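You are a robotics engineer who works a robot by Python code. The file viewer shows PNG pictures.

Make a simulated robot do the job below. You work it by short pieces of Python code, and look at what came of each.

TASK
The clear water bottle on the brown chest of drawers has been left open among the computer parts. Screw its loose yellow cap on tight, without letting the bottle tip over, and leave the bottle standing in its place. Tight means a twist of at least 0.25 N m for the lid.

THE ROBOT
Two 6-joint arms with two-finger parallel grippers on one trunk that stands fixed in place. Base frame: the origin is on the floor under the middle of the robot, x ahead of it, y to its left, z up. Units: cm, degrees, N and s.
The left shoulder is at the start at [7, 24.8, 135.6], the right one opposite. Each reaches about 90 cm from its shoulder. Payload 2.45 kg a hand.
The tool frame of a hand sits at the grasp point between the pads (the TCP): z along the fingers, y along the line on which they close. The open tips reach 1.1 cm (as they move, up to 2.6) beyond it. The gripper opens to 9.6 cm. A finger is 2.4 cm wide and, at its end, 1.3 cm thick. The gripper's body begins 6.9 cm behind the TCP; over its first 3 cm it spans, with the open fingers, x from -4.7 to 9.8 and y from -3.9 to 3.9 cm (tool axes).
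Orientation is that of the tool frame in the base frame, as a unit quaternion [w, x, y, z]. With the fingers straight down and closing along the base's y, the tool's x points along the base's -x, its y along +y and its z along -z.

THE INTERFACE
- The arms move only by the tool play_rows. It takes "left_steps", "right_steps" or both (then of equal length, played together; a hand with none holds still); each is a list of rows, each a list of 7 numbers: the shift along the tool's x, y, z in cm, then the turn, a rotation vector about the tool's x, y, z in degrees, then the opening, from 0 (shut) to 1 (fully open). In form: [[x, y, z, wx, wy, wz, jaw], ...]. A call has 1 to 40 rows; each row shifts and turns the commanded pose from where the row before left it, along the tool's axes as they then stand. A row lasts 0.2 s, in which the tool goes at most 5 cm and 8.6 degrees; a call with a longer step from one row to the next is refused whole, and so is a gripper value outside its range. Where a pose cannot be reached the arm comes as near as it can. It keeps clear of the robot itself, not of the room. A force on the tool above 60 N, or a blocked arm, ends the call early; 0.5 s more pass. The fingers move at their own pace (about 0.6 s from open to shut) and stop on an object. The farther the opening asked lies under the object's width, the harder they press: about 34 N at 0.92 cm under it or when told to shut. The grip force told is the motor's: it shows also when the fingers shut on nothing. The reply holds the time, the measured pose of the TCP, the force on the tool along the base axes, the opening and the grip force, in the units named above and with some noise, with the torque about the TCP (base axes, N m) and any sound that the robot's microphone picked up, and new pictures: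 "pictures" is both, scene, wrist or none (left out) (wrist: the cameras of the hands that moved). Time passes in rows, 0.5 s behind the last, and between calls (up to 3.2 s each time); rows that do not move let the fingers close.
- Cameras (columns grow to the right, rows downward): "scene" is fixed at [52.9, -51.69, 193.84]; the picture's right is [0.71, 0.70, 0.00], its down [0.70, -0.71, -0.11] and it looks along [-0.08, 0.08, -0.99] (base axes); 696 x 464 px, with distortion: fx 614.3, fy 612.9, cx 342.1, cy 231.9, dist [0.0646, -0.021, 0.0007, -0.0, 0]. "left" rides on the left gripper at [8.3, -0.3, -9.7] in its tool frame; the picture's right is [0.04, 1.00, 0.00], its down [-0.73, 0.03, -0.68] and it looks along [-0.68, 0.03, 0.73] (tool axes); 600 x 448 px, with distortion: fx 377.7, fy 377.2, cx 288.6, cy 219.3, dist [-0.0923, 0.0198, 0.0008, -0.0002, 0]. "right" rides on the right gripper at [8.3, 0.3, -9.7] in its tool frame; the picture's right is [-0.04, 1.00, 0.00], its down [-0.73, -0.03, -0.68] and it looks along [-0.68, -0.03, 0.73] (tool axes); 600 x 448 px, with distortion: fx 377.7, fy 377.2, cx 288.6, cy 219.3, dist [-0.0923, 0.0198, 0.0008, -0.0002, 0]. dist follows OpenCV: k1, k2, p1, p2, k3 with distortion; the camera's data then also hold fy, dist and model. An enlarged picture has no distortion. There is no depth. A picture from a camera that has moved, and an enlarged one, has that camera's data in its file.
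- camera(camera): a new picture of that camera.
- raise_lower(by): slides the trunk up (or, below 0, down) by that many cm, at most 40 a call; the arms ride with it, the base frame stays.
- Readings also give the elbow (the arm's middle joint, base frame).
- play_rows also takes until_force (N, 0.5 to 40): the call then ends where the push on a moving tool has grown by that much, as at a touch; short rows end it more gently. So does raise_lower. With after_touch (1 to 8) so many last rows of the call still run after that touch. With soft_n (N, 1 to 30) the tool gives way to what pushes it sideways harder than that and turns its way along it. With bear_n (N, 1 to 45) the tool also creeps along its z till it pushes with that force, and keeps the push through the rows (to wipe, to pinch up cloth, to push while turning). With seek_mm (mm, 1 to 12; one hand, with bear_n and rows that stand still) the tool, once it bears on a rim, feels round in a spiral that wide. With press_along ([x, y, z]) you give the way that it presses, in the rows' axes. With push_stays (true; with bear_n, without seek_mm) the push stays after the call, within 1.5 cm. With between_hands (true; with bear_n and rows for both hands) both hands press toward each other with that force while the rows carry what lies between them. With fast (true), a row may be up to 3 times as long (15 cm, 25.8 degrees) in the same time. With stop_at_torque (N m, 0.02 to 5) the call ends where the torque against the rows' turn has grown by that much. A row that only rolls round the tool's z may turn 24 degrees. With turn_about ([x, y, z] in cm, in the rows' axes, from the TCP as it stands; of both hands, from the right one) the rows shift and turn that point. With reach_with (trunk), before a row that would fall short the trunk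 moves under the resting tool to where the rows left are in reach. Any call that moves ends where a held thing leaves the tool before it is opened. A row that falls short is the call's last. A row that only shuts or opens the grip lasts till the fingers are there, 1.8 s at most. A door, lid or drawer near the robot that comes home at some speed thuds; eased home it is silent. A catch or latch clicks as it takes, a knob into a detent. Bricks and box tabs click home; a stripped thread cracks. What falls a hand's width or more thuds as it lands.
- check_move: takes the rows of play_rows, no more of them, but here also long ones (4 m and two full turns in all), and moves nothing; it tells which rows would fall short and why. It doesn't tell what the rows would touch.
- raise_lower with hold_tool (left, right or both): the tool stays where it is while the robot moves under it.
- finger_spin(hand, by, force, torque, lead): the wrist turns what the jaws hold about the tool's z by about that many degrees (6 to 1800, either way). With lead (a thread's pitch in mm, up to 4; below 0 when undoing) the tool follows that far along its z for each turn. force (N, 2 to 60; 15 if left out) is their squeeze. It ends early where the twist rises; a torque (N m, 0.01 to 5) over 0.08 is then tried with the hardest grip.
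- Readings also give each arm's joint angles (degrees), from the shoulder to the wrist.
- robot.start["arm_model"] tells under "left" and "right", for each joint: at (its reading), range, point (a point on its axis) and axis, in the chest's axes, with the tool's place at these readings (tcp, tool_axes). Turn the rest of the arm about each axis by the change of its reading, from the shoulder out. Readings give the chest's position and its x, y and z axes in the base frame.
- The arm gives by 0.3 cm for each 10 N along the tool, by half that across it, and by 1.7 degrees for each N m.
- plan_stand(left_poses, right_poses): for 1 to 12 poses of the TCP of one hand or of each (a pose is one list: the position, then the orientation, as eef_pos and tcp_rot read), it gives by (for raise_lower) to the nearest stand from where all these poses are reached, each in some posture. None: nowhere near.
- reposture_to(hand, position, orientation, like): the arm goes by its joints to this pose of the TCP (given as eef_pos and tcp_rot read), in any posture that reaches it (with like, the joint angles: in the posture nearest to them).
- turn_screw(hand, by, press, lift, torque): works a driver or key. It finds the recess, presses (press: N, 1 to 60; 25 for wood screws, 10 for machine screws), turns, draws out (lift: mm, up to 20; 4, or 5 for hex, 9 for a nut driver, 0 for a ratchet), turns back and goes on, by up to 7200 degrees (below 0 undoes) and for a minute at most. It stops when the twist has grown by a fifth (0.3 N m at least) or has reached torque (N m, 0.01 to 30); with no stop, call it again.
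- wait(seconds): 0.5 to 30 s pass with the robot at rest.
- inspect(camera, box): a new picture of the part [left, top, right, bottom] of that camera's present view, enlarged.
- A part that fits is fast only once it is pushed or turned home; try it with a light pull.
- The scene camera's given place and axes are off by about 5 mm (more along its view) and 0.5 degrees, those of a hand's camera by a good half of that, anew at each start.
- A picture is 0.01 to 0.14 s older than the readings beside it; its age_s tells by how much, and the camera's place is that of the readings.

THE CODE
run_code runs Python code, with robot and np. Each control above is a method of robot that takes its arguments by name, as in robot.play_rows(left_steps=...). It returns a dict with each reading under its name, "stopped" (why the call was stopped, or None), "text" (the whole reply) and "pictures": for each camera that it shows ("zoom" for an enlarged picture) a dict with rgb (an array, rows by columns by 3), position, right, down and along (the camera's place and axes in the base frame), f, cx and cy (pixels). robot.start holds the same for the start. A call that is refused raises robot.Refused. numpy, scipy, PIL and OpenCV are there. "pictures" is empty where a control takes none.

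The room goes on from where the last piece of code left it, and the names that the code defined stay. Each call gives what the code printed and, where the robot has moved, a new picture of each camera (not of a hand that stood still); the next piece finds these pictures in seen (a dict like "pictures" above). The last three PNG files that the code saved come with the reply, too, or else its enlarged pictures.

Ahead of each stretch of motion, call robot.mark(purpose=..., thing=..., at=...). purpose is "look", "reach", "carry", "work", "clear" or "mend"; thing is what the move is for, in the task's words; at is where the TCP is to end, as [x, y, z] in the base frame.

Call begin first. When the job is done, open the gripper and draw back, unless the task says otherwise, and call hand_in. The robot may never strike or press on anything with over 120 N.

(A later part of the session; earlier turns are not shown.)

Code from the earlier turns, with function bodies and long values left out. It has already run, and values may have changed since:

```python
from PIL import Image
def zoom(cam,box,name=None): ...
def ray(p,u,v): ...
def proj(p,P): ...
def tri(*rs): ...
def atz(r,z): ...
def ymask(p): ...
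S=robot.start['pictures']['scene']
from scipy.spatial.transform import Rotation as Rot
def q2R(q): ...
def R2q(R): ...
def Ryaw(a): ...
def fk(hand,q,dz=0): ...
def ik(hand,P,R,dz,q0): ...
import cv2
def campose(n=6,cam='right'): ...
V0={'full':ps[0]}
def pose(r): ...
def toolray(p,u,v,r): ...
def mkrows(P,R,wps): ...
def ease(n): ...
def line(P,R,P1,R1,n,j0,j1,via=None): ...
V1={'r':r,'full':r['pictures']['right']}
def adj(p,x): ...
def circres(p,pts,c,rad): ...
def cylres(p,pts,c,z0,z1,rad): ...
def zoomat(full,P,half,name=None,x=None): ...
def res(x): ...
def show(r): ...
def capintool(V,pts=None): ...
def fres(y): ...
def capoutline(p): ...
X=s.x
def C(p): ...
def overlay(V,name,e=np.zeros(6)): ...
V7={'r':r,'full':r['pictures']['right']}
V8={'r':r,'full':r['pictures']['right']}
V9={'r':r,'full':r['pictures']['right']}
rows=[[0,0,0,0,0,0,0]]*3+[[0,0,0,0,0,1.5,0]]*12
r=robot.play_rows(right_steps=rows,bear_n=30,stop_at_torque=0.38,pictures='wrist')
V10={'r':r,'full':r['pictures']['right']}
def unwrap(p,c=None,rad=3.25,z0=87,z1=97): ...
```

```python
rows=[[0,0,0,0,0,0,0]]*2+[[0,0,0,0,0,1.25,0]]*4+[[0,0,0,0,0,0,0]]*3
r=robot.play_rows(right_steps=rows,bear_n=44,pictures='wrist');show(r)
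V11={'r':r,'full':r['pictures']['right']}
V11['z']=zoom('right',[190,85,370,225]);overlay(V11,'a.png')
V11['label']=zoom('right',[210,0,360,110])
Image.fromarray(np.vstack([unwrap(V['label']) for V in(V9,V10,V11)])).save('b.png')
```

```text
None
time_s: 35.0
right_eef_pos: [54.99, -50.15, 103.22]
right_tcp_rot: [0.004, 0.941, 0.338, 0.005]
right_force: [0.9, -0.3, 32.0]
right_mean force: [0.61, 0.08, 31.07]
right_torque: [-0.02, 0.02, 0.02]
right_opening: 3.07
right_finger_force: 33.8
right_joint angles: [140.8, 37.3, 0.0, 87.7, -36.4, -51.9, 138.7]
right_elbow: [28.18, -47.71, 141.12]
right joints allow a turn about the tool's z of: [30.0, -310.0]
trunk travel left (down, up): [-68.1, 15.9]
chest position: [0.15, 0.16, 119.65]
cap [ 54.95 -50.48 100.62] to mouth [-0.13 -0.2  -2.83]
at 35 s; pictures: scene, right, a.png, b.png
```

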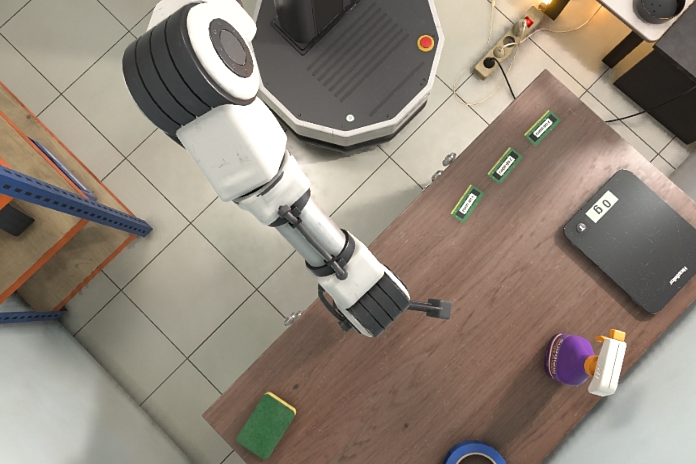

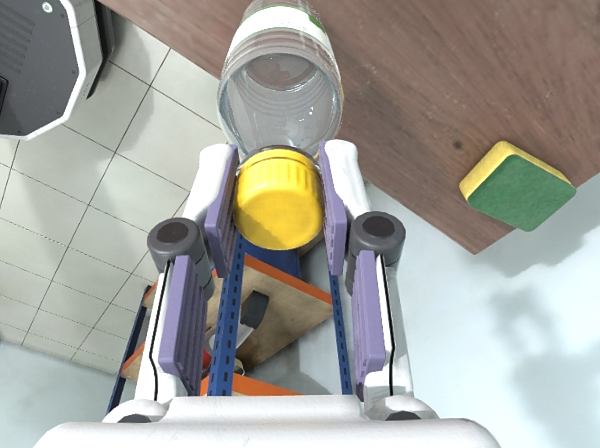

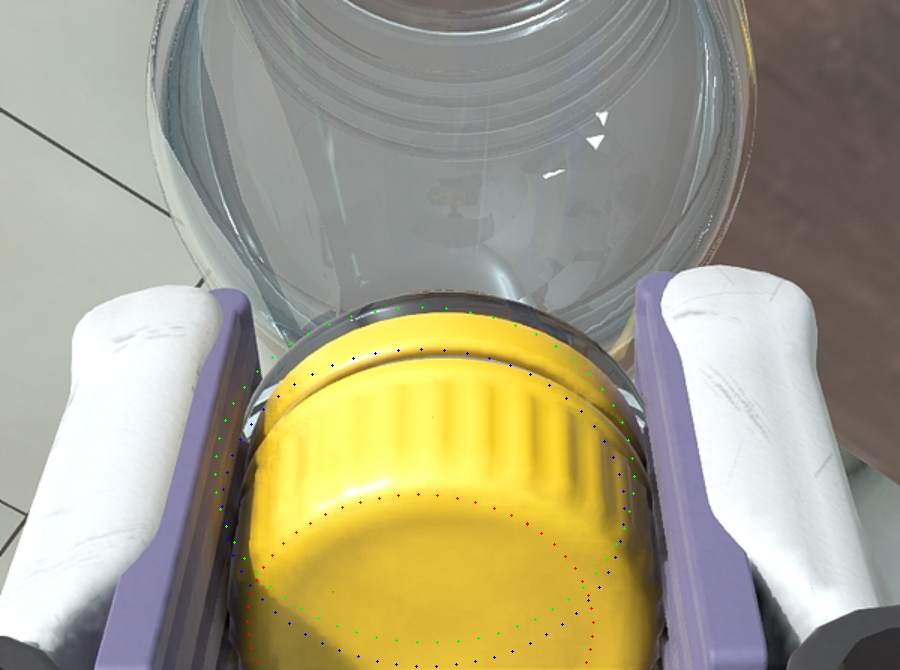

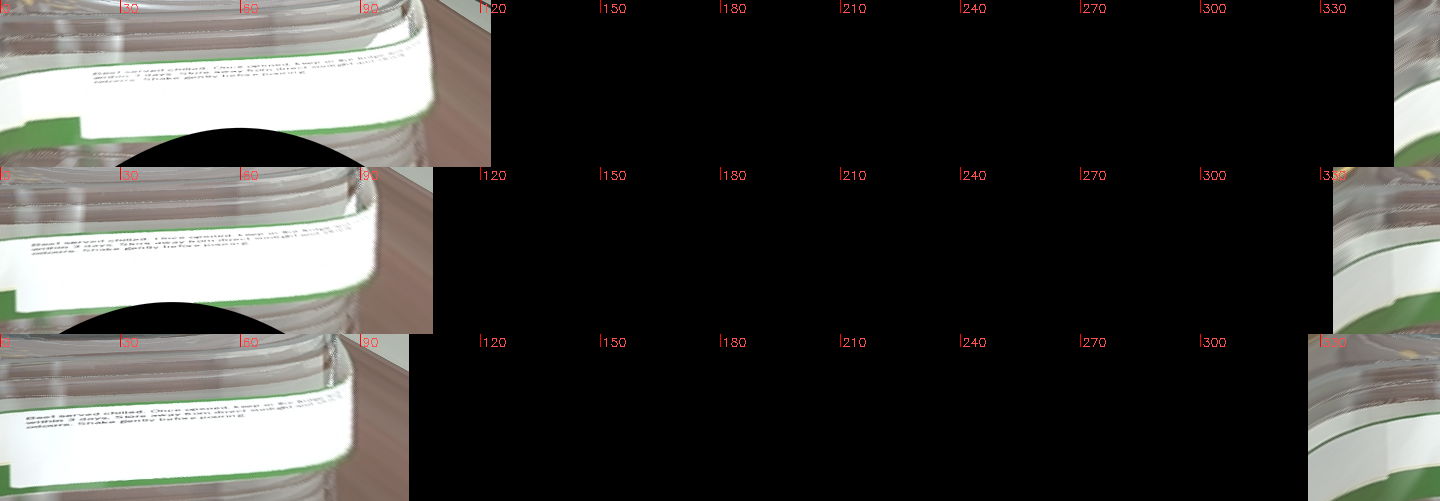

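```python
print({k:v for k,v in r.items() if k.startswith('left')})
def Rside(ang,pitch=0):
    z=np.array([np.cos(np.radians(ang)),np.sin(np.radians(ang)),0]);x=np.array([0,0,1.]);R=np.c_[x,np.cross(z,x),z]
    return R@Rot.from_euler('y',-pitch,degrees=True).as_matrix()
for M in([63,-15],[63,-12],[63,-10],[66,-15]):
    for ang in(-65,-80):
        q,e=ik('left',np.array(M+[97.2]),Rside(ang),-16,[100,-15,0,70,-70,-60,0])
        q2,e2=ik('left',np.array(M+[97.2]),Rside(ang),-16,[100,-15,0,70,70,-60,0])
        print(M,ang,q,round(e,2),q2,round(e2,2))
    print('  right',ik('right',np.array(M+[110]),Ryaw(-96),-16,r['right_joint angles']))
for uv in[(563,230),(625,168),(655,315),(467,203),(504,165),(542,128),(548,358)]: print(atz(ray(S,*uv),83.5)-[0.75,1.0,0])
```

```text
{'left_eef_pos': [67.76, 24.93, 98.23], 'left_tcp_rot': [0.0, 0.0, 1.0, 0.0], 'left_force': [-0.7, -0.9, -0.6], 'left_mean force': [0.03, 0.04, -0.14], 'left_torque': [0.0, -0.02, 0.01], 'left_opening': 9.6, 'left_finger_force': 0.0, 'left_joint angles': [119.7, 0.0, 0.0, 67.6, -0.1, -52.1, 0.1], 'left_elbow': [41.23, 24.9, 135.74]}
[63, -15] -65 [  65.03  -19.78    0.      2.    -74.72   59.22 -124.63] 10.89 [101.44 -23.     0.    76.74 133.67 -77.21  20.15] 2.99
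[63, -15] -80 [  67.76  -17.87    0.      2.    -84.92   70.62 -116.03] 7.25 [ 99.92 -22.21   0.    69.04 119.79 -77.42  27.86] 0.0
  right (array([136.08, -11.82,   0.  ,  76.49,   9.87, -59.35,  99.19]), np.float64(1.3092866277153177e-13))
[63, -12] -65 [ 104.07  -23.      0.     82.9   -44.07   79.37 -162.17] 0.86 [104.07 -23.     0.    82.88 135.92 -79.36  17.84] 0.87
[63, -12] -80 [  67.75  -15.15    0.      2.    -85.14   74.19 -115.77] 7.96 [100.76 -19.24   0.    72.07 117.36 -79.61  26.48] 0.0
  right (array([135.66, -15.21,   0.  ,  74.67,  12.44, -60.55, 100.57]), np.float64(3.2824729529137693e-10))
[63, -10] -65 [ 105.1   -22.05    0.     85.81  -44.11   80.66 -163.32] 0.0 [105.11 -22.06   0.    85.8  135.9  -80.65  16.69] 0.0
[63, -10] -80 [  67.75  -13.31    0.      2.    -85.28   76.52 -115.61] 8.37 [101.2  -17.13   0.    73.77 115.53 -80.85  25.65] 0.0
  right (array([135.29, -17.38,   0.  ,  73.17,  13.98, -61.51, 101.65]), np.float64(4.9491624553784145e-14))
[66, -15] -65 [  66.54  -19.29    0.      2.    -75.5    57.04 -122.67] 8.68 [ 99.99 -23.     0.    70.69 133.75 -72.73  23.02] 1.57
[66, -15] -80 [  68.92  -17.38    0.      2.    -85.11   68.67 -114.77] 5.03 [ 96.26 -20.34   0.    59.29 116.14 -74.11  33.46] 0.0
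  right (array([131.2 , -10.74,   0.  ,  66.92,   7.84, -63.99, 100.66]), np.float64(2.6978928471750715e-11))
[ 71.41 -15.85  83.5 ]
[71.56  0.22 83.5 ]
[ 92.79 -15.78  83.5 ]
[ 55.88 -24.33  83.5 ]
[ 55.79 -14.54  83.5 ]
[55.96 -4.7  83.5 ]
[ 84.8  -34.41  83.5 ]
at 35 s; pictures: none, as the robot has not moved
```

```python
r=robot.wait(seconds=0.5);show(r)
```

```text
None
time_s: 35.5
right_eef_pos: [54.98, -50.15, 103.22]
right_tcp_rot: [0.005, 0.941, 0.339, 0.005]
right_force: [0.6, -1.5, 30.2]
right_mean force: [0.26, -0.85, 30.0]
right_torque: [-0.05, 0.04, -0.01]
right_opening: 3.07
right_finger_force: 33.8
right_joint angles: [140.8, 37.2, 0.0, 87.7, -36.5, -51.8, 138.8]
right_elbow: [28.18, -47.71, 141.12]
trunk travel left (down, up): [-68.1, 15.9]
chest position: [0.15, 0.16, 119.65]
at 36 s; pictures: scene
```

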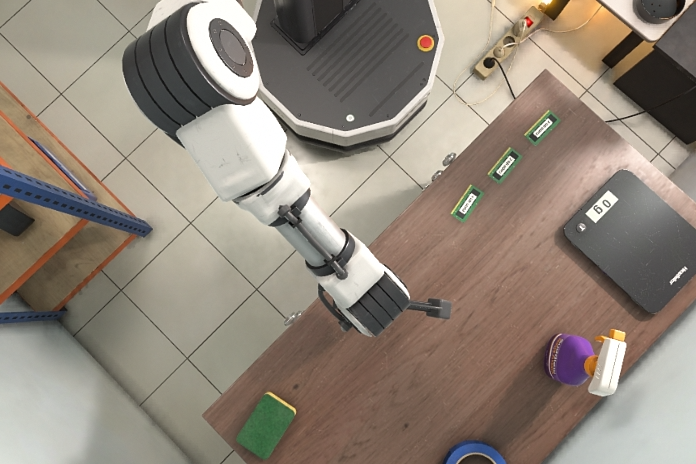

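```python
robot.mark(purpose='mend',thing='yellow cap',at=[54.9,-50.4,104.9])
r=robot.play_rows(right_steps=[[0,0,-0.45,0,0,0,0]]*2,pictures='wrist');show(r)
V12={'r':r,'full':r['pictures']['right']}
V12['z']=zoom('right',[190,115,370,255]);overlay(V12,'a.png')
```

```text
None
time_s: 36.3
right_eef_pos: [55.04, -50.23, 103.26]
right_tcp_rot: [0.001, 0.941, 0.339, 0.003]
right_force: [0.4, 2.4, 11.1]
right_torque: [0.07, -0.13, 0.04]
right_opening: 3.07
right_finger_force: 33.6
right_joint angles: [141.3, 37.5, 0.0, 88.0, -36.6, -52.2, 138.8]
right_elbow: [28.24, -47.93, 140.84]
right joints allow a turn about the tool's z of: [30.0, -310.0]
trunk travel left (down, up): [-68.1, 15.9]
chest position: [0.41, -0.06, 119.74]
cap [ 54.99 -50.49 100.5 ] to mouth [-0.15 -0.25 -2.95]
at 36 s; pictures: scene, a.png
```

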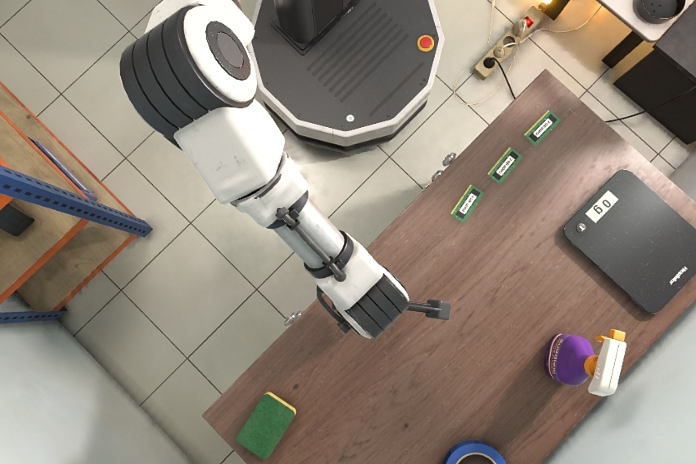

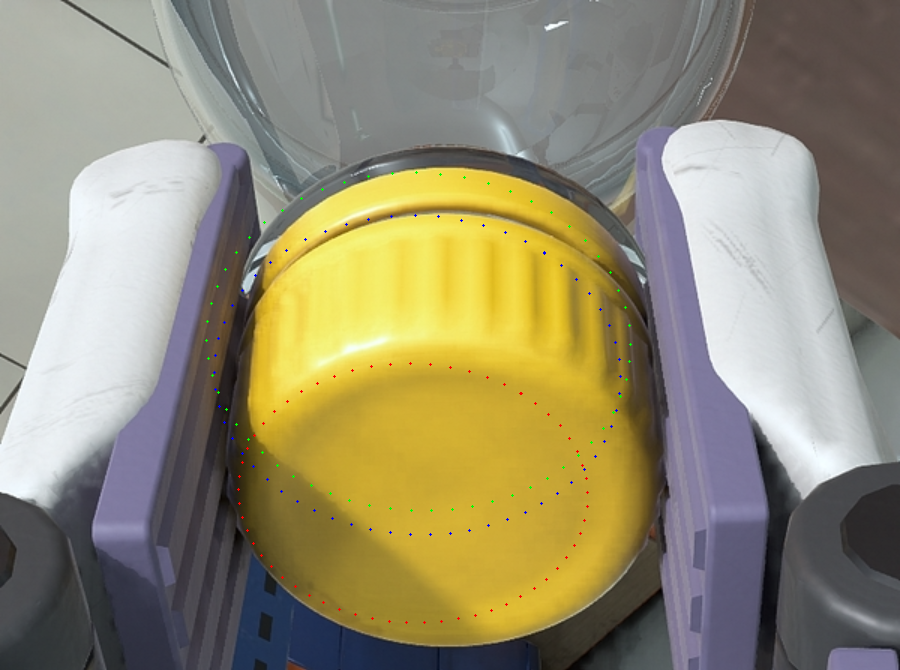

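```python
P,R=pose(r)
d=R.T@np.array([-0.12,0.2,0.55])
rows=[[*d,0,0,0,0],[0,0,-0.1,0,0,0,0.46],[0,0,0,0,0,0,0.46],[0,0,-0.5,0,0,0,0.46],[0,0,-0.7,0,0,0,0.46],[0,0,-0.35,0,0,0,0.46]]
r=robot.play_rows(right_steps=np.round(rows,3).tolist(),pictures='wrist');show(r)
V13={'r':r,'full':r['pictures']['right']}
V13['z']=zoom('right',[190,85,370,225]);overlay(V13,'a.png')
V13['label']=zoom('right',[210,0,360,110])
```

```text
None
time_s: 38.5
right_eef_pos: [54.83, -50.12, 104.87]
right_tcp_rot: [0.002, 0.942, 0.336, 0.0]
right_force: [0.2, 1.0, 0.1]
right_torque: [-0.01, 0.0, 0.01]
right_opening: 4.42
right_finger_force: 0.1
right_joint angles: [143.3, 37.1, 0.0, 88.1, -36.7, -54.5, 139.6]
right_elbow: [27.39, -47.29, 141.93]
right joints allow a turn about the tool's z of: [30.0, -310.0]
trunk travel left (down, up): [-68.1, 15.9]
chest position: [0.57, -0.11, 119.61]
cap [ 54.69 -50.52 102.39] to mouth [ 0.08 -0.09 -1.06]
at 38 s; pictures: scene, right, a.png
```

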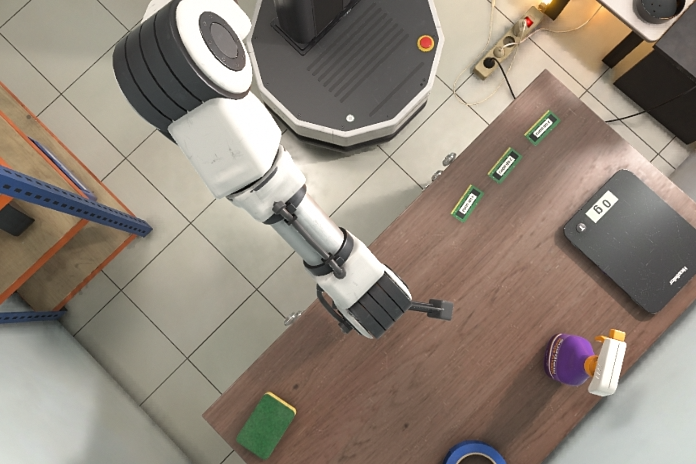

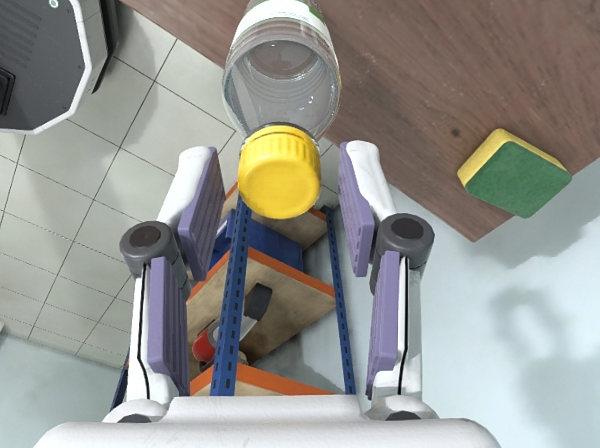

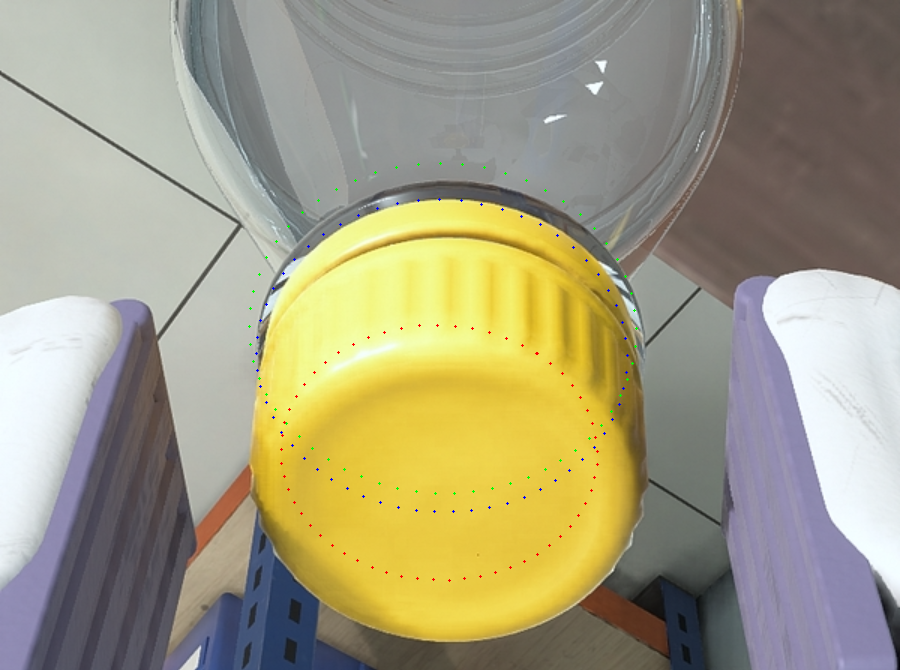

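```python
r=robot.play_rows(right_steps=[[0,0,0,0,0,0,0.37],[0,0,0,0,0,0,0]],pictures='wrist');show(r)
V14={'r':r,'full':r['pictures']['right']}
def lpose(r): return np.array(r['left_eef_pos']),q2R(r['left_tcp_rot'])
Ph=(pose(V13['r'])[0]+pose(r)[0])/2;Rh=Rot.from_matrix([pose(V13['r'])[1],pose(r)[1]]).mean().as_matrix()
PL,RL=lpose(r);PL=(PL+lpose(V13['r'])[0])/2
M=np.array([64,-13,Ph[2]+5])
def bez(B,t): return (1-t)**3*B[0]+3*t*(1-t)**2*B[1]+3*t*t*(1-t)*B[2]+t**3*B[3]
Rz=lambda a:Rot.from_euler('z',a,degrees=True).as_matrix()
n=28;w=[]
for k in range(1,n+1):
    tz=min(1,k/7);sz=tz*tz*(3-2*tz);t=max(0,(k-3)/(n-3));s_=t*t*(3-2*t)
    p=np.r_[Ph[:2]+(M[:2]-Ph[:2])*s_,Ph[2]+5*sz];w.append((p,Rz(44*s_)@Rh,0))
rrows=mkrows(Ph,Rh,w)
RLg=Rside(-82);PLpre=np.array([64,-13,97.3])-10*RLg[:,2]
lrows=line(PL,RL,PLpre,RLg,n,1,1)
print(np.abs(rrows).max(0),np.abs(lrows).max(0))
print(robot.check_move(left_steps=lrows+[[0,0,10,0,0,0,1],[0,0,0,0,0,0,0.6]],right_steps=rrows+[[0,0,0,0,0,0,0],[0,0,0,0,0,30,0]])['text'])
q=np.array(r['left_joint angles']);p,Rr=PL.copy(),RL.copy()
for i,w_ in enumerate(lrows):
    p=p+Rr@w_[:3];Rr=Rr@Rot.from_rotvec(np.radians(w_[3:6])).as_matrix();q,e=ik('left',p,Rr,-16,q)
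    if i%4==3: print(q,round(e,2),fk('left',q,-16)[2][5])
```

```text
None
time_s: 39.4
right_eef_pos: [54.73, -50.27, 105.04]
right_tcp_rot: [0.001, 0.942, 0.336, -0.001]
right_force: [0.7, -0.2, 0.0]
right_mean force: [0.09, -0.48, 0.26]
right_torque: [-0.02, -0.06, 0.0]
right_opening: 3.14
right_finger_force: 34.3
right_joint angles: [143.4, 37.1, 0.0, 88.1, -36.6, -54.7, 139.5]
right_elbow: [27.39, -47.29, 141.93]
right joints allow a turn about the tool's z of: [30.0, -310.0]
trunk travel left (down, up): [-68.1, 15.9]
chest position: [0.57, -0.12, 119.61]
[2.22 0.92 1.06 0.01 0.01 2.64 0.  ] [0.72 1.1  1.29 4.03 3.49 4.01 1.  ]
every row is in reach
[117.33  -0.21   0.    62.55   5.04 -58.44   1.58] 0.0 [ 69.02  24.65 118.64]
[112.9    0.1    0.    55.    17.24 -70.05   7.31] 0.0 [ 70.84  24.95 117.42]
[107.97   0.52   0.    50.86  34.71 -78.94  16.72] 0.0 [ 71.52  25.39 113.92]
[105.24  -0.07   0.    56.2   56.32 -80.55  23.53] 0.0 [ 69.61  24.79 108.39]
[103.81  -2.75   0.    66.39  79.34 -80.55  24.64] 0.0 [ 65.55  22.32 102.68]
[102.57  -6.86   0.    74.3   98.33 -82.96  24.14] 0.0 [61.48 19.01 98.7 ]
[102.01  -9.07   0.    77.12 106.14 -84.66  24.27] 0.0 [59.73 17.36 97.3 ]
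at 39 s; pictures: scene, right
```

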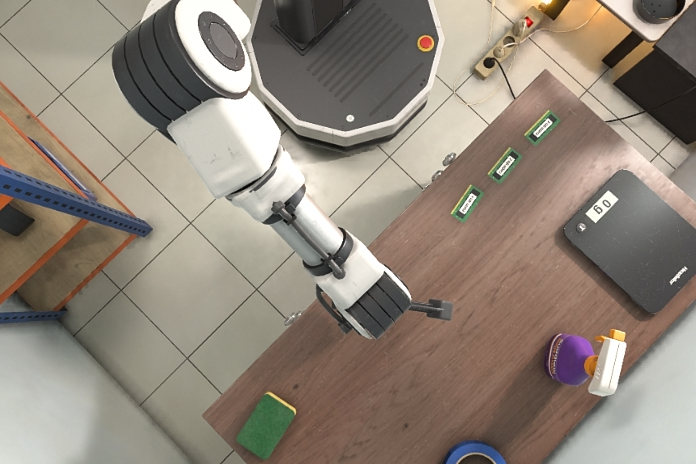

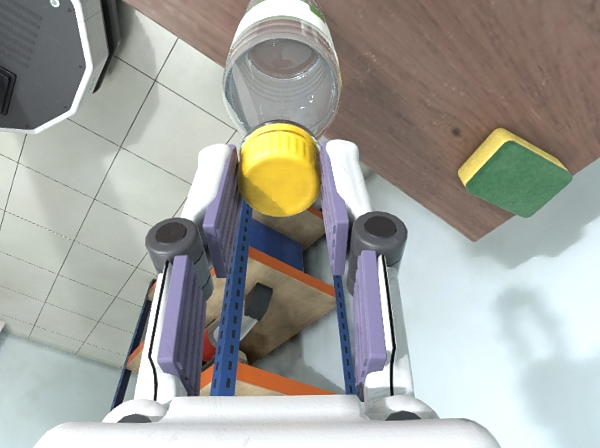

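```python
robot.mark(purpose='carry',thing='clear water bottle',at=[float(a) for a in M])
r=robot.play_rows(left_steps=lrows[:3],right_steps=rrows[:3]);print(r['stopped'],r['right_force'],r['right_opening'])
if r['stopped'] is None and r['right_force'][2]<-2.5:
    r=robot.play_rows(left_steps=lrows[3:],right_steps=rrows[3:],pictures='wrist');print(r['text'])
    V15={'r':r,'full':r['pictures']['right'],'left':r['pictures']['left']}
    V15['lz']=zoom('left',[120,170,480,440],'a.png')
```

```text
None [0.0, 0.7, -4.6] 3.14
time_s: 47.3
left_eef_pos: [62.41, -2.95, 97.34]
left_tcp_rot: [0.463, 0.535, -0.464, 0.533]
left_force: [0.4, -0.5, -1.0]
left_torque: [0.02, 0.02, 0.01]
left_opening: 9.6
left_finger_force: 0.0
left_joint angles: [103.0, -9.0, 0.0, 79.5, 106.2, -85.1, 22.7]
left_elbow: [44.43, 18.96, 124.81]
right_eef_pos: [63.77, -13.03, 109.93]
right_tcp_rot: [0.002, 0.747, 0.665, 0.002]
right_force: [-0.2, -1.2, -3.8]
right_torque: [0.0, -0.02, -0.01]
right_opening: 3.14
right_finger_force: 34.0
right_joint angles: [135.9, -14.1, 0.0, 75.1, 11.6, -59.9, 100.7]
right_elbow: [34.52, -15.75, 143.89]
left joints allow a turn about the tool's z of: [190.0, -140.0]
right joints allow a turn about the tool's z of: [70.0, -270.0]
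trunk travel left (down, up): [-68.1, 15.9]
chest position: [0.6, 0.01, 119.76]
chest axes: [[1.0, 0.0, -0.0052], [0.0, 1.0, 0.0001], [0.0052, -0.0001, 1.0]]
at 47 s; pictures: scene, right, left, a.png
```

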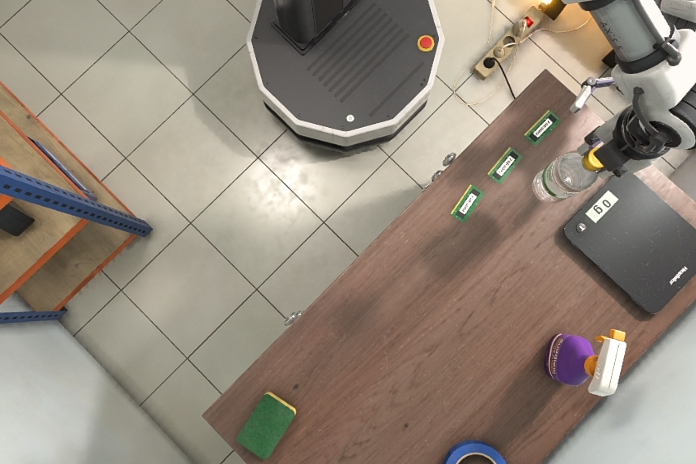

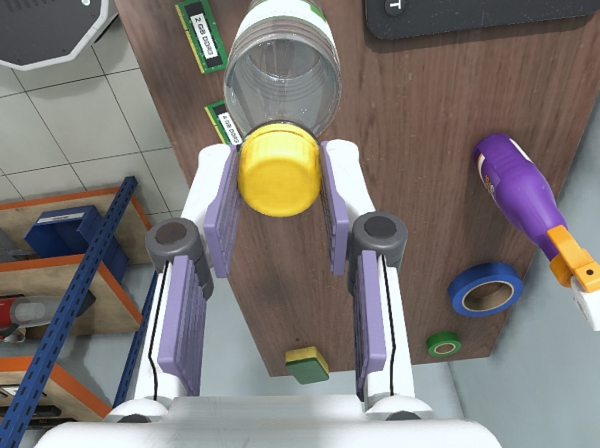

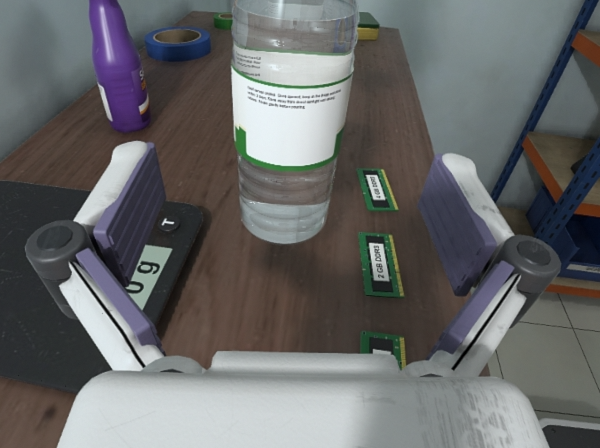

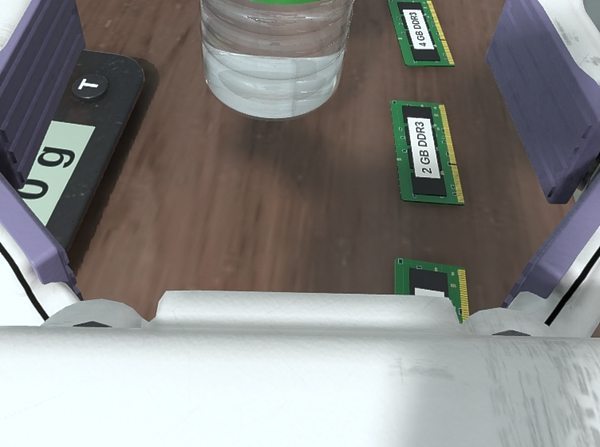

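```python
Lp=V15['left'];PL,RL=lpose(r);P,R=pose(r)
def ltool(uv,p=Lp):
    o,d=ray(p,*uv);return RL.T@(o-PL),RL.T@d
sl={k:(lambda d:d[1]/d[2])(ltool(uv)[1]) for k,uv in dict(fl=(155,146),fr=(437,157),fl2=(166,197),fr2=(417,207),bl=(232,80),br=(353,84),bl2=(240,205),br2=(329,209)).items()}
o=ltool((300,200))[0];print(o,sl)
a,b=(sl['fl']+sl['fl2'])/2,(sl['fr']+sl['fr2'])/2;D=9.6/(b-a);cy=-4.8-a*D;print('D',D,'cam y',cy,'cam z',0.85-D)
for l,r_ in(('bl','br'),('bl2','br2')):
    al,ar=np.arctan(sl[l]),np.arctan(sl[r_]);print('y',cy+19.9*np.tan((al+ar)/2),'radius',19.9*np.sin((ar-al)/2))
print('by readings',RL.T@(P+R@[0,0,12.6]-PL),'axis in left tool',np.degrees(RL.T@-R[:,2]))
```

```text
[ 8.34 -0.45 -9.98] {'fl': np.float64(-0.38692607880766694), 'fr': np.float64(0.49813923481860245), 'fl2': np.float64(-0.3882226592176078), 'fr2': np.float64(0.48941006125148084), 'bl': np.float64(-0.1360206694384072), 'br': np.float64(0.19424371199667662), 'bl2': np.float64(-0.13390226360335736), 'br2': np.float64(0.17809133184121223)}
D 10.892393154482479 cam y -0.5783875961138829 cam z -10.042393154482479
y -0.01443389666078787 radius 3.239620635130084
y -0.14914696260758525 radius 3.065813567609828
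by readings [ 0.02  0.   10.19] axis in left tool [57.29  0.36 -0.24]
at 47 s; pictures: none, as the robot has not moved
```

```python
robot.mark(purpose='reach',thing='clear water bottle',at=[float(a) for a in PL+10*RL[:,2]])
sd=np.diff(np.r_[0,ease(7)]);jj=[1,1,1,1,0.97,0.9,0.8]
rows=[[0,0,10*a,0,0,0,j] for a,j in zip(sd,jj)]+[[0,0,0,0,0,0,0.7],[0,0,0,0,0,0,0.6],[0,0,0,0,0,0,0.6]]
r=robot.play_rows(left_steps=np.round(rows,3).tolist(),pictures='wrist');print(r['text'])
V16={'r':r,'left':r['pictures']['left']}
V16['z']=zoom('right',[190,85,370,225],'a.png');V16['label']=zoom('right',[210,0,360,110],'b.png')
```

```text
time_s: 50.2
left_eef_pos: [63.89, -12.95, 97.42]
left_tcp_rot: [0.464, 0.534, -0.464, 0.533]
left_force: [0.6, 1.0, -0.3]
left_mean force: [-0.45, -0.5, 0.04]
left_torque: [0.01, -0.02, 0.0]
left_opening: 6.1
left_finger_force: 13.5
left_joint angles: [100.1, -19.4, 0.0, 68.8, 115.3, -79.1, 29.0]
left_elbow: [42.42, 12.18, 122.64]
right_eef_pos: [63.77, -13.06, 109.94]
right_tcp_rot: [0.001, 0.748, 0.664, 0.001]
right_force: [-0.2, 0.6, -3.8]
right_mean force: [0.4, 0.05, -3.72]
right_torque: [0.0, -0.01, -0.02]
right_opening: 3.14
right_finger_force: 33.8
right_joint angles: [135.9, -14.1, 0.0, 75.1, 11.6, -59.9, 100.8]
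right_elbow: [34.52, -15.75, 143.89]
left joints allow a turn about the tool's z of: [200.0, -140.0]
trunk travel left (down, up): [-68.1, 15.9]
chest position: [0.6, -0.03, 119.76]
chest axes: [[1.0, 0.0, -0.0052], [0.0, 1.0, 0.0004], [0.0052, -0.0004, 1.0]]
at 50 s; pictures: scene, left, a.png, b.png
```

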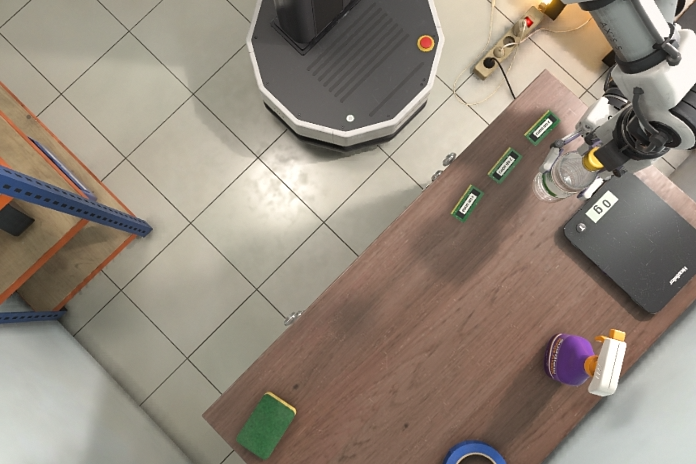

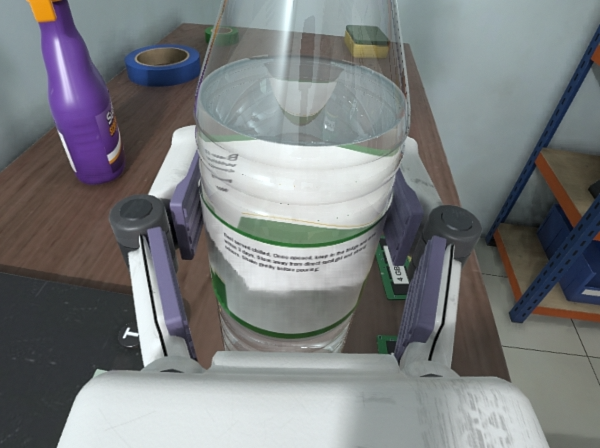

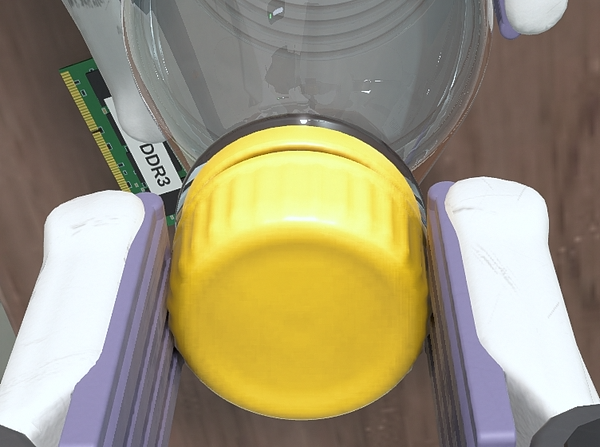

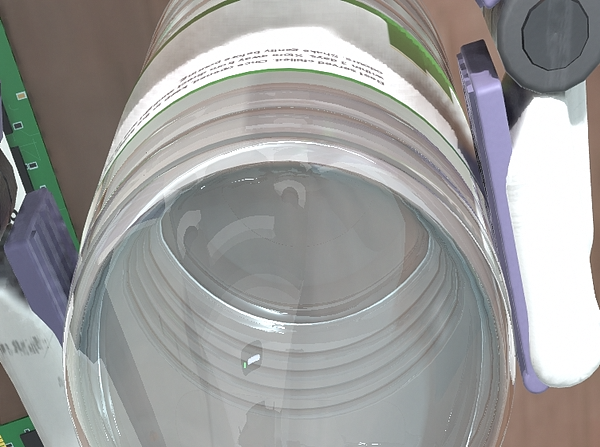

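```python
robot.mark(purpose='work',thing='yellow cap',at=r['right_eef_pos'])
rr=[[0,0,0,0,0,a,0] for a in [0,0,1,1,1,1,0.5]]
r=robot.play_rows(left_steps=[[0,0,0,0,0,0,0.56]]*len(rr),right_steps=rr,stop_at_torque=0.5,pictures='wrist');print(r['text'])
V17={'r':r}
V17['z']=zoom('right',[190,85,370,225],'a.png');V17['label']=zoom('right',[210,0,360,110],'b.png')
```

```text
time_s: 52.9
left_eef_pos: [63.88, -12.95, 97.46]
left_tcp_rot: [0.469, 0.531, -0.466, 0.531]
left_force: [1.1, -0.7, 0.4]
left_torque: [-0.02, 0.13, -0.37]
left_opening: 6.05
left_finger_force: 20.7
left_joint angles: [99.8, -19.3, 0.0, 68.1, 114.6, -79.3, 29.4]
left_elbow: [42.63, 12.56, 122.74]
right_eef_pos: [63.89, -13.05, 110.05]
right_tcp_rot: [0.0, 0.772, 0.636, 0.003]
right_force: [-0.4, 0.3, -4.9]
right_torque: [0.03, -0.03, 0.39]
right_opening: 3.14
right_finger_force: 33.6
right_joint angles: [135.9, -14.0, 0.0, 75.0, 11.6, -59.9, 105.1]
right_elbow: [34.52, -15.75, 143.89]
left joints allow a turn about the tool's z of: [200.0, -140.0]
right joints allow a turn about the tool's z of: [60.0, -270.0]
trunk travel left (down, up): [-68.1, 15.9]
chest position: [0.6, -0.02, 119.77]
chest axes: [[1.0, 0.0, -0.0052], [0.0, 1.0, 0.0004], [0.0052, -0.0004, 1.0]]
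at 53 s; pictures: scene, right, left, a.png, b.png
```

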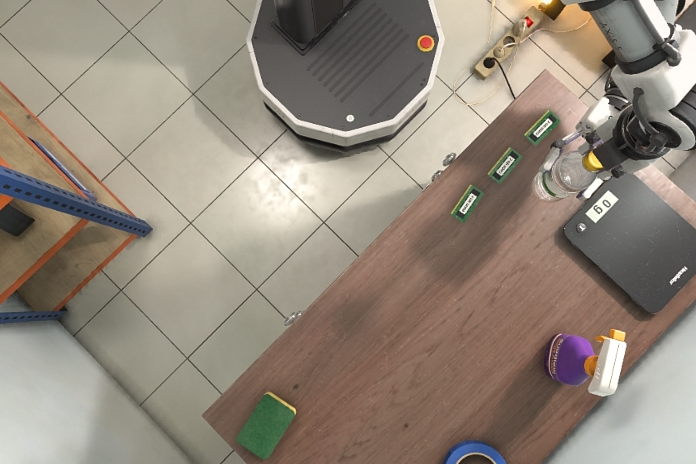

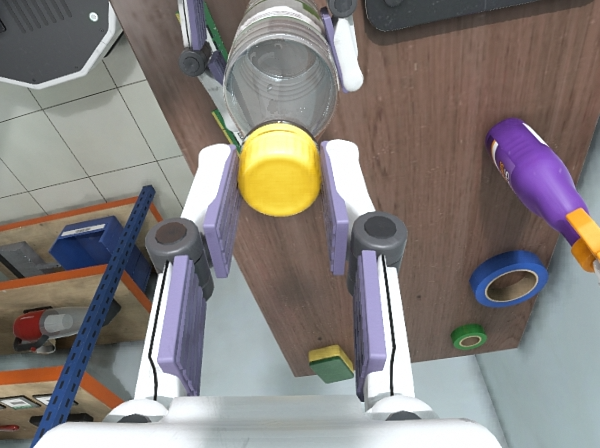

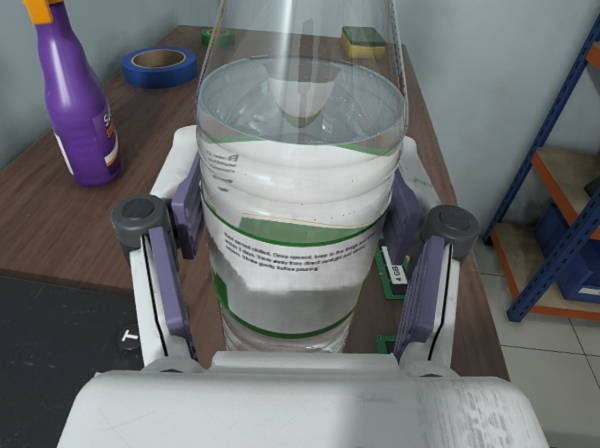

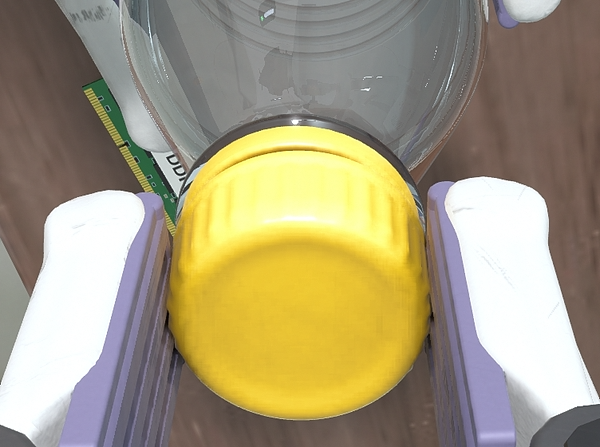

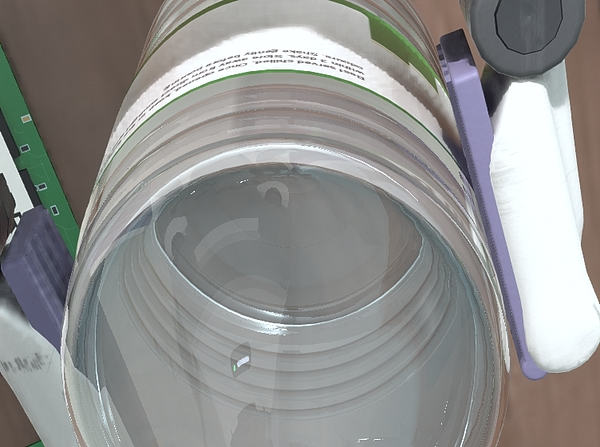

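```python
zoom('scene',[565,135,625,185],'a.png')
Pn=np.mean([pose(V['r'])[0] for V in(V15,V16,V17)],0);Rn=Rz(-4.5)@Rot.from_matrix([pose(V['r'])[1] for V in(V15,V16)]).mean().as_matrix()
Pe=np.array([54.72,-50.2,Ph[2]+0.7]);Re=Rz(39.5)@Rh
rv=Rot.from_matrix(Rn.T@Re).as_rotvec();n=26;w=[(Pn,Rn,0)]*4
for k in range(1,n+1):
    t=min(1,k/(n-2));s_=t*t*(3-2*t);tz=max(0,(k-(n-8))/8);sz=tz*tz*(3-2*tz)
    w.append((np.r_[Pn[:2]+(Pe[:2]-Pn[:2])*s_,Pn[2]+(Pe[2]-Pn[2])*sz],Rn@Rot.from_rotvec(rv*s_).as_matrix(),0))
rrows=mkrows(Pn,Rn,w)
lrows=[[0,0,0,0,0,0,1]]*2+[[0,0,-round(float(16*a),3),0,0,0,1] for a in np.diff(np.r_[0,ease(10)])]
lrows+=[[0,0,0,0,0,0,1]]*(len(rrows)-len(lrows))
ck=robot.check_move(left_steps=lrows,right_steps=rrows)['text'];print(ck);assert 'every row' in ck
robot.mark(purpose='carry',thing='clear water bottle',at=[54.72,-50.2,float(Ph[2])])
r=robot.play_rows(left_steps=lrows,right_steps=rrows);print(r['text'])
if r['stopped'] is None:
    r=robot.play_rows(right_steps=[[0,0,0.15,0,0,0,0]]*10,until_force=4,pictures='wrist');show(r)
    V18={'r':r,'full':r['pictures']['right']}
    V18['z']=zoom('right',[190,85,370,225]);overlay(V18,'b.png')
```

```text
every row is in reach
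time_s: 60.5
left_eef_pos: [61.6, 3.13, 97.52]
left_tcp_rot: [0.465, 0.535, -0.462, 0.533]
left_force: [0.2, -0.1, -0.1]
left_torque: [0.0, -0.01, -0.04]
left_opening: 9.6
left_finger_force: 0.1
left_joint angles: [103.7, -1.4, 0.0, 82.6, 98.8, -87.1, 20.8]
left_elbow: [44.34, 23.77, 125.87]
right_eef_pos: [54.84, -50.25, 105.69]
right_tcp_rot: [0.002, 0.772, 0.635, 0.0]
right_force: [0.4, 0.2, -4.7]
right_torque: [0.01, -0.02, 0.0]
right_opening: 3.14
right_finger_force: 33.5
right_joint angles: [144.1, 36.9, 0.0, 88.0, -36.3, -55.2, 99.9]
right_elbow: [27.4, -47.43, 142.33]
left joints allow a turn about the tool's z of: [190.0, -150.0]
right joints allow a turn about the tool's z of: [70.0, -270.0]
trunk travel left (down, up): [-68.1, 15.9]
chest position: [0.45, -0.21, 119.63]
chest axes: [[1.0, 0.0, -0.0047], [0.0, 1.0, 0.0016], [0.0047, -0.0016, 1.0]]
stopped in row 8 (right hand): the force on the tool changed by as much as was asked; the commanded pose now lies on the row's line, as far along as the tool got
time_s: 62.5
right_eef_pos: [54.8, -50.04, 105.03]
right_tcp_rot: [0.002, 0.772, 0.635, -0.001]
right_force: [-0.3, 0.3, -1.3]
right_torque: [-0.01, 0.04, 0.0]
right_opening: 3.14
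right_finger_force: 33.5
right_joint angles: [143.4, 36.9, 0.0, 88.2, -36.5, -54.4, 100.1]
right_elbow: [27.43, -47.47, 142.07]
right joints allow a turn about the tool's z of: [70.0, -270.0]
trunk travel left (down, up): [-68.1, 15.9]
chest position: [0.43, -0.21, 119.63]
stopped in row 8 (right hand): the force on the tool changed by as much as was asked; the commanded pose now lies on the row's line, as far along as the tool got
cap [ 54.93 -50.25 102.3 ] to mouth [-0.19 -0.21 -1.15]
at 63 s; pictures: scene, right, left, a.png, b.png
```

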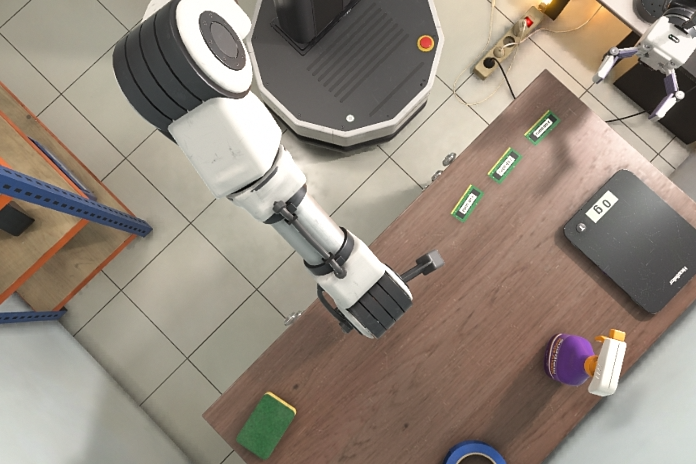

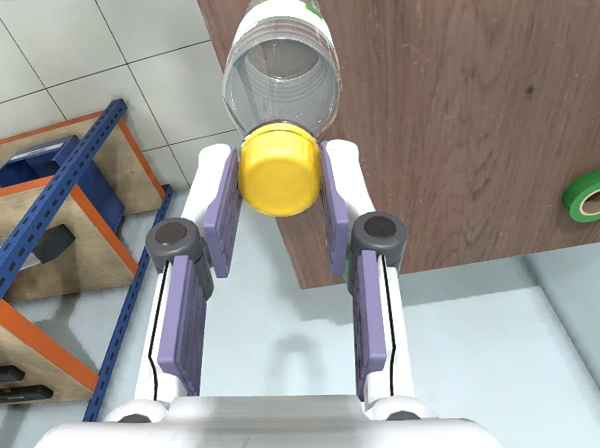

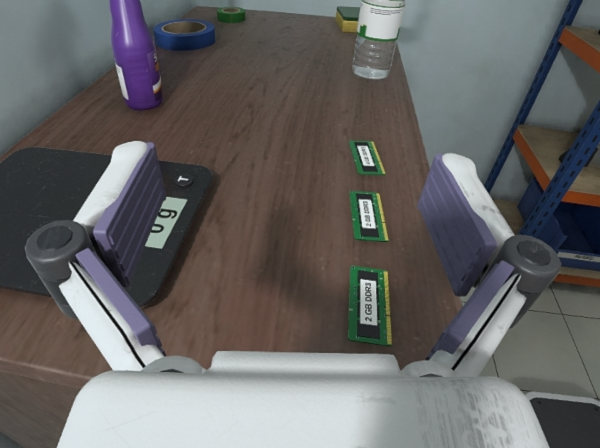

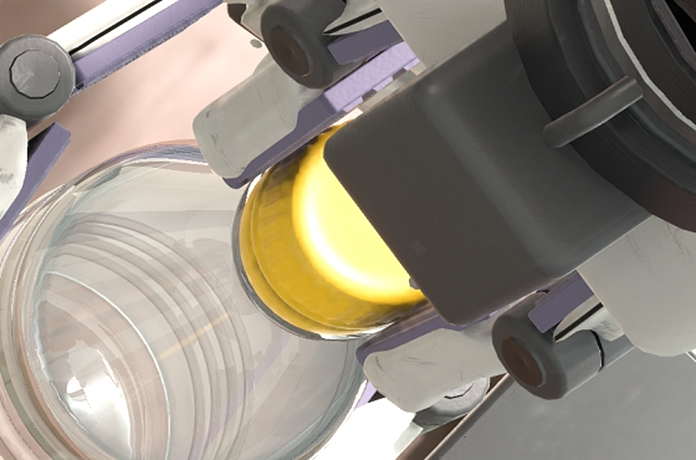

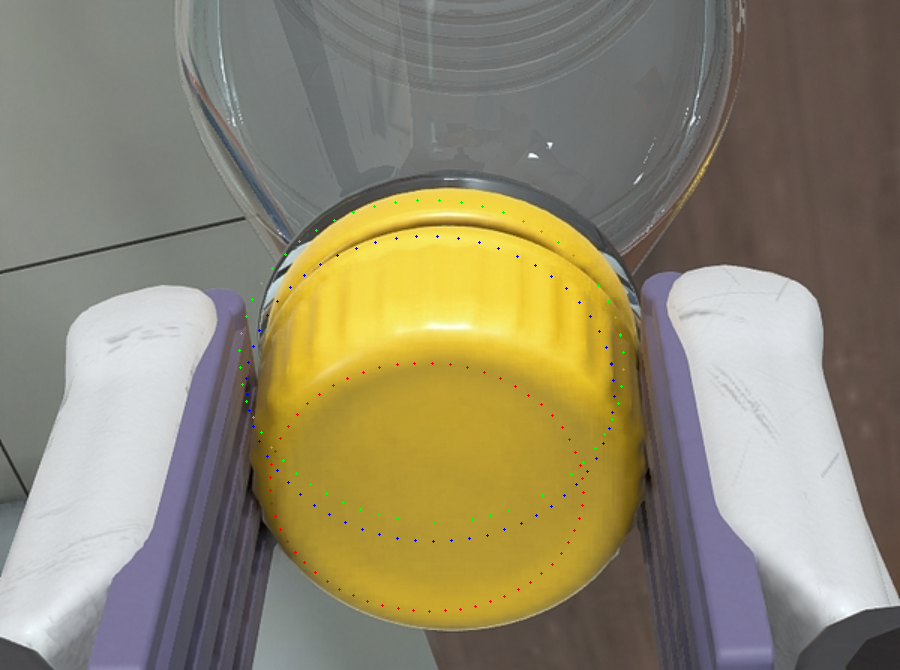

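```python
P,R=pose(r);Pend=P+[-9,4,13]
robot.mark(purpose='clear',thing='clear water bottle',at=[float(a) for a in Pend])
rows=[[0,0,0,0,0,0,0.45],[0,0,0,0,0,0,0.6],[0,0,0,0,0,0,0.7]]+line(P,R,Pend,R,10,0.75,1,via=P+[0,0,11])
ck=robot.check_move(right_steps=rows)['text'];assert 'every row' in ck
r=robot.play_rows(right_steps=rows,pictures='both');show(r)
z=zoom('scene',[300,260,420,380],'a.png')
zz=zoomat(r['pictures']['right'],[54.8,-50.3,95],85,'b.png')
Image.fromarray(np.vstack([unwrap(V0['label']),unwrap(zz,c=[54.9,-50.25])])).save('c.png')
```

```text
None
time_s: 66.3
right_eef_pos: [45.82, -46.23, 118.08]
right_tcp_rot: [0.002, 0.772, 0.635, 0.0]
right_force: [-0.4, 0.5, 0.1]
right_torque: [-0.03, 0.04, -0.02]
right_opening: 9.51
right_finger_force: 0.1
right_joint angles: [169.5, 39.2, 0.0, 103.2, -41.9, -69.2, 110.1]
right_elbow: [15.25, -48.63, 148.01]
right joints allow a turn about the tool's z of: [60.0, -280.0]
trunk travel left (down, up): [-68.1, 15.9]
chest position: [0.55, -0.19, 119.58]
at 66 s; pictures: scene, right, a.png, b.png, c.png
```

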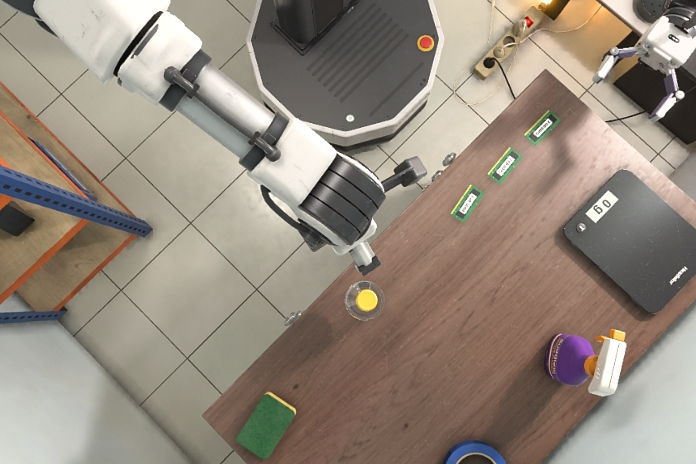

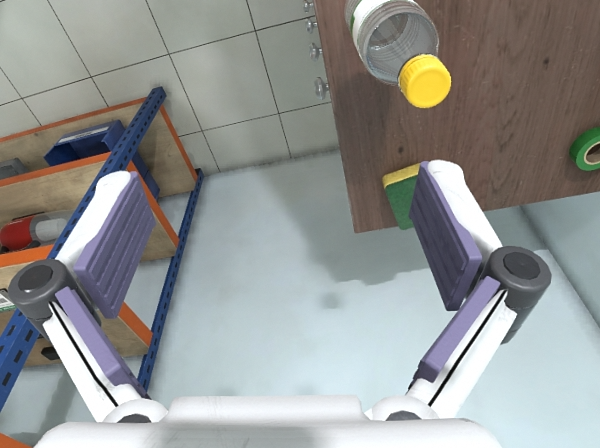

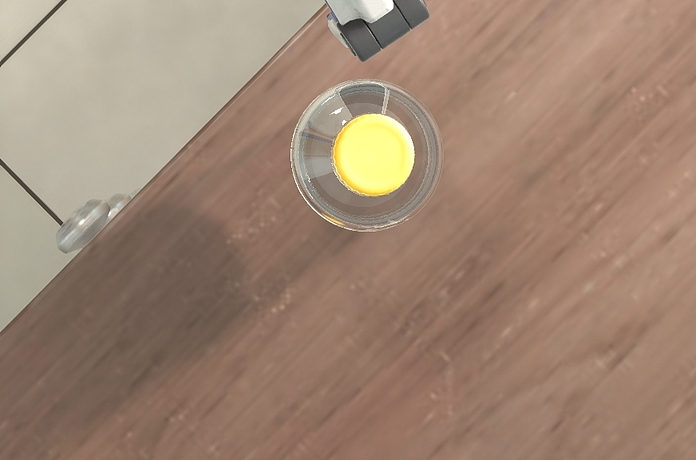

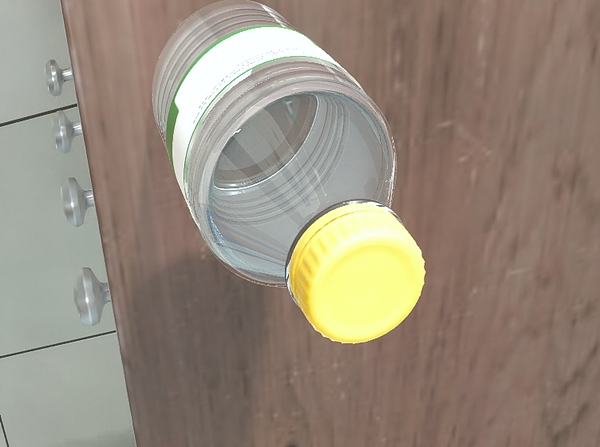

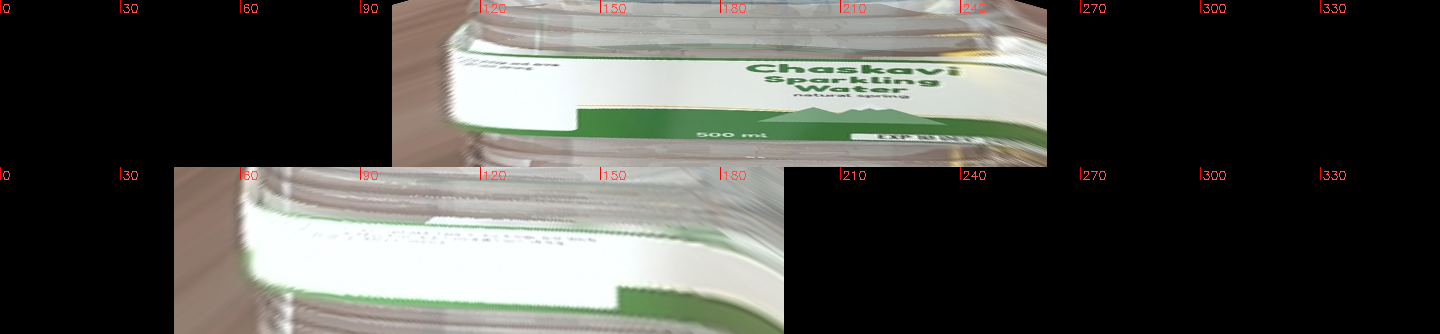

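Request:
hand_in()

```text
Handed in.
```

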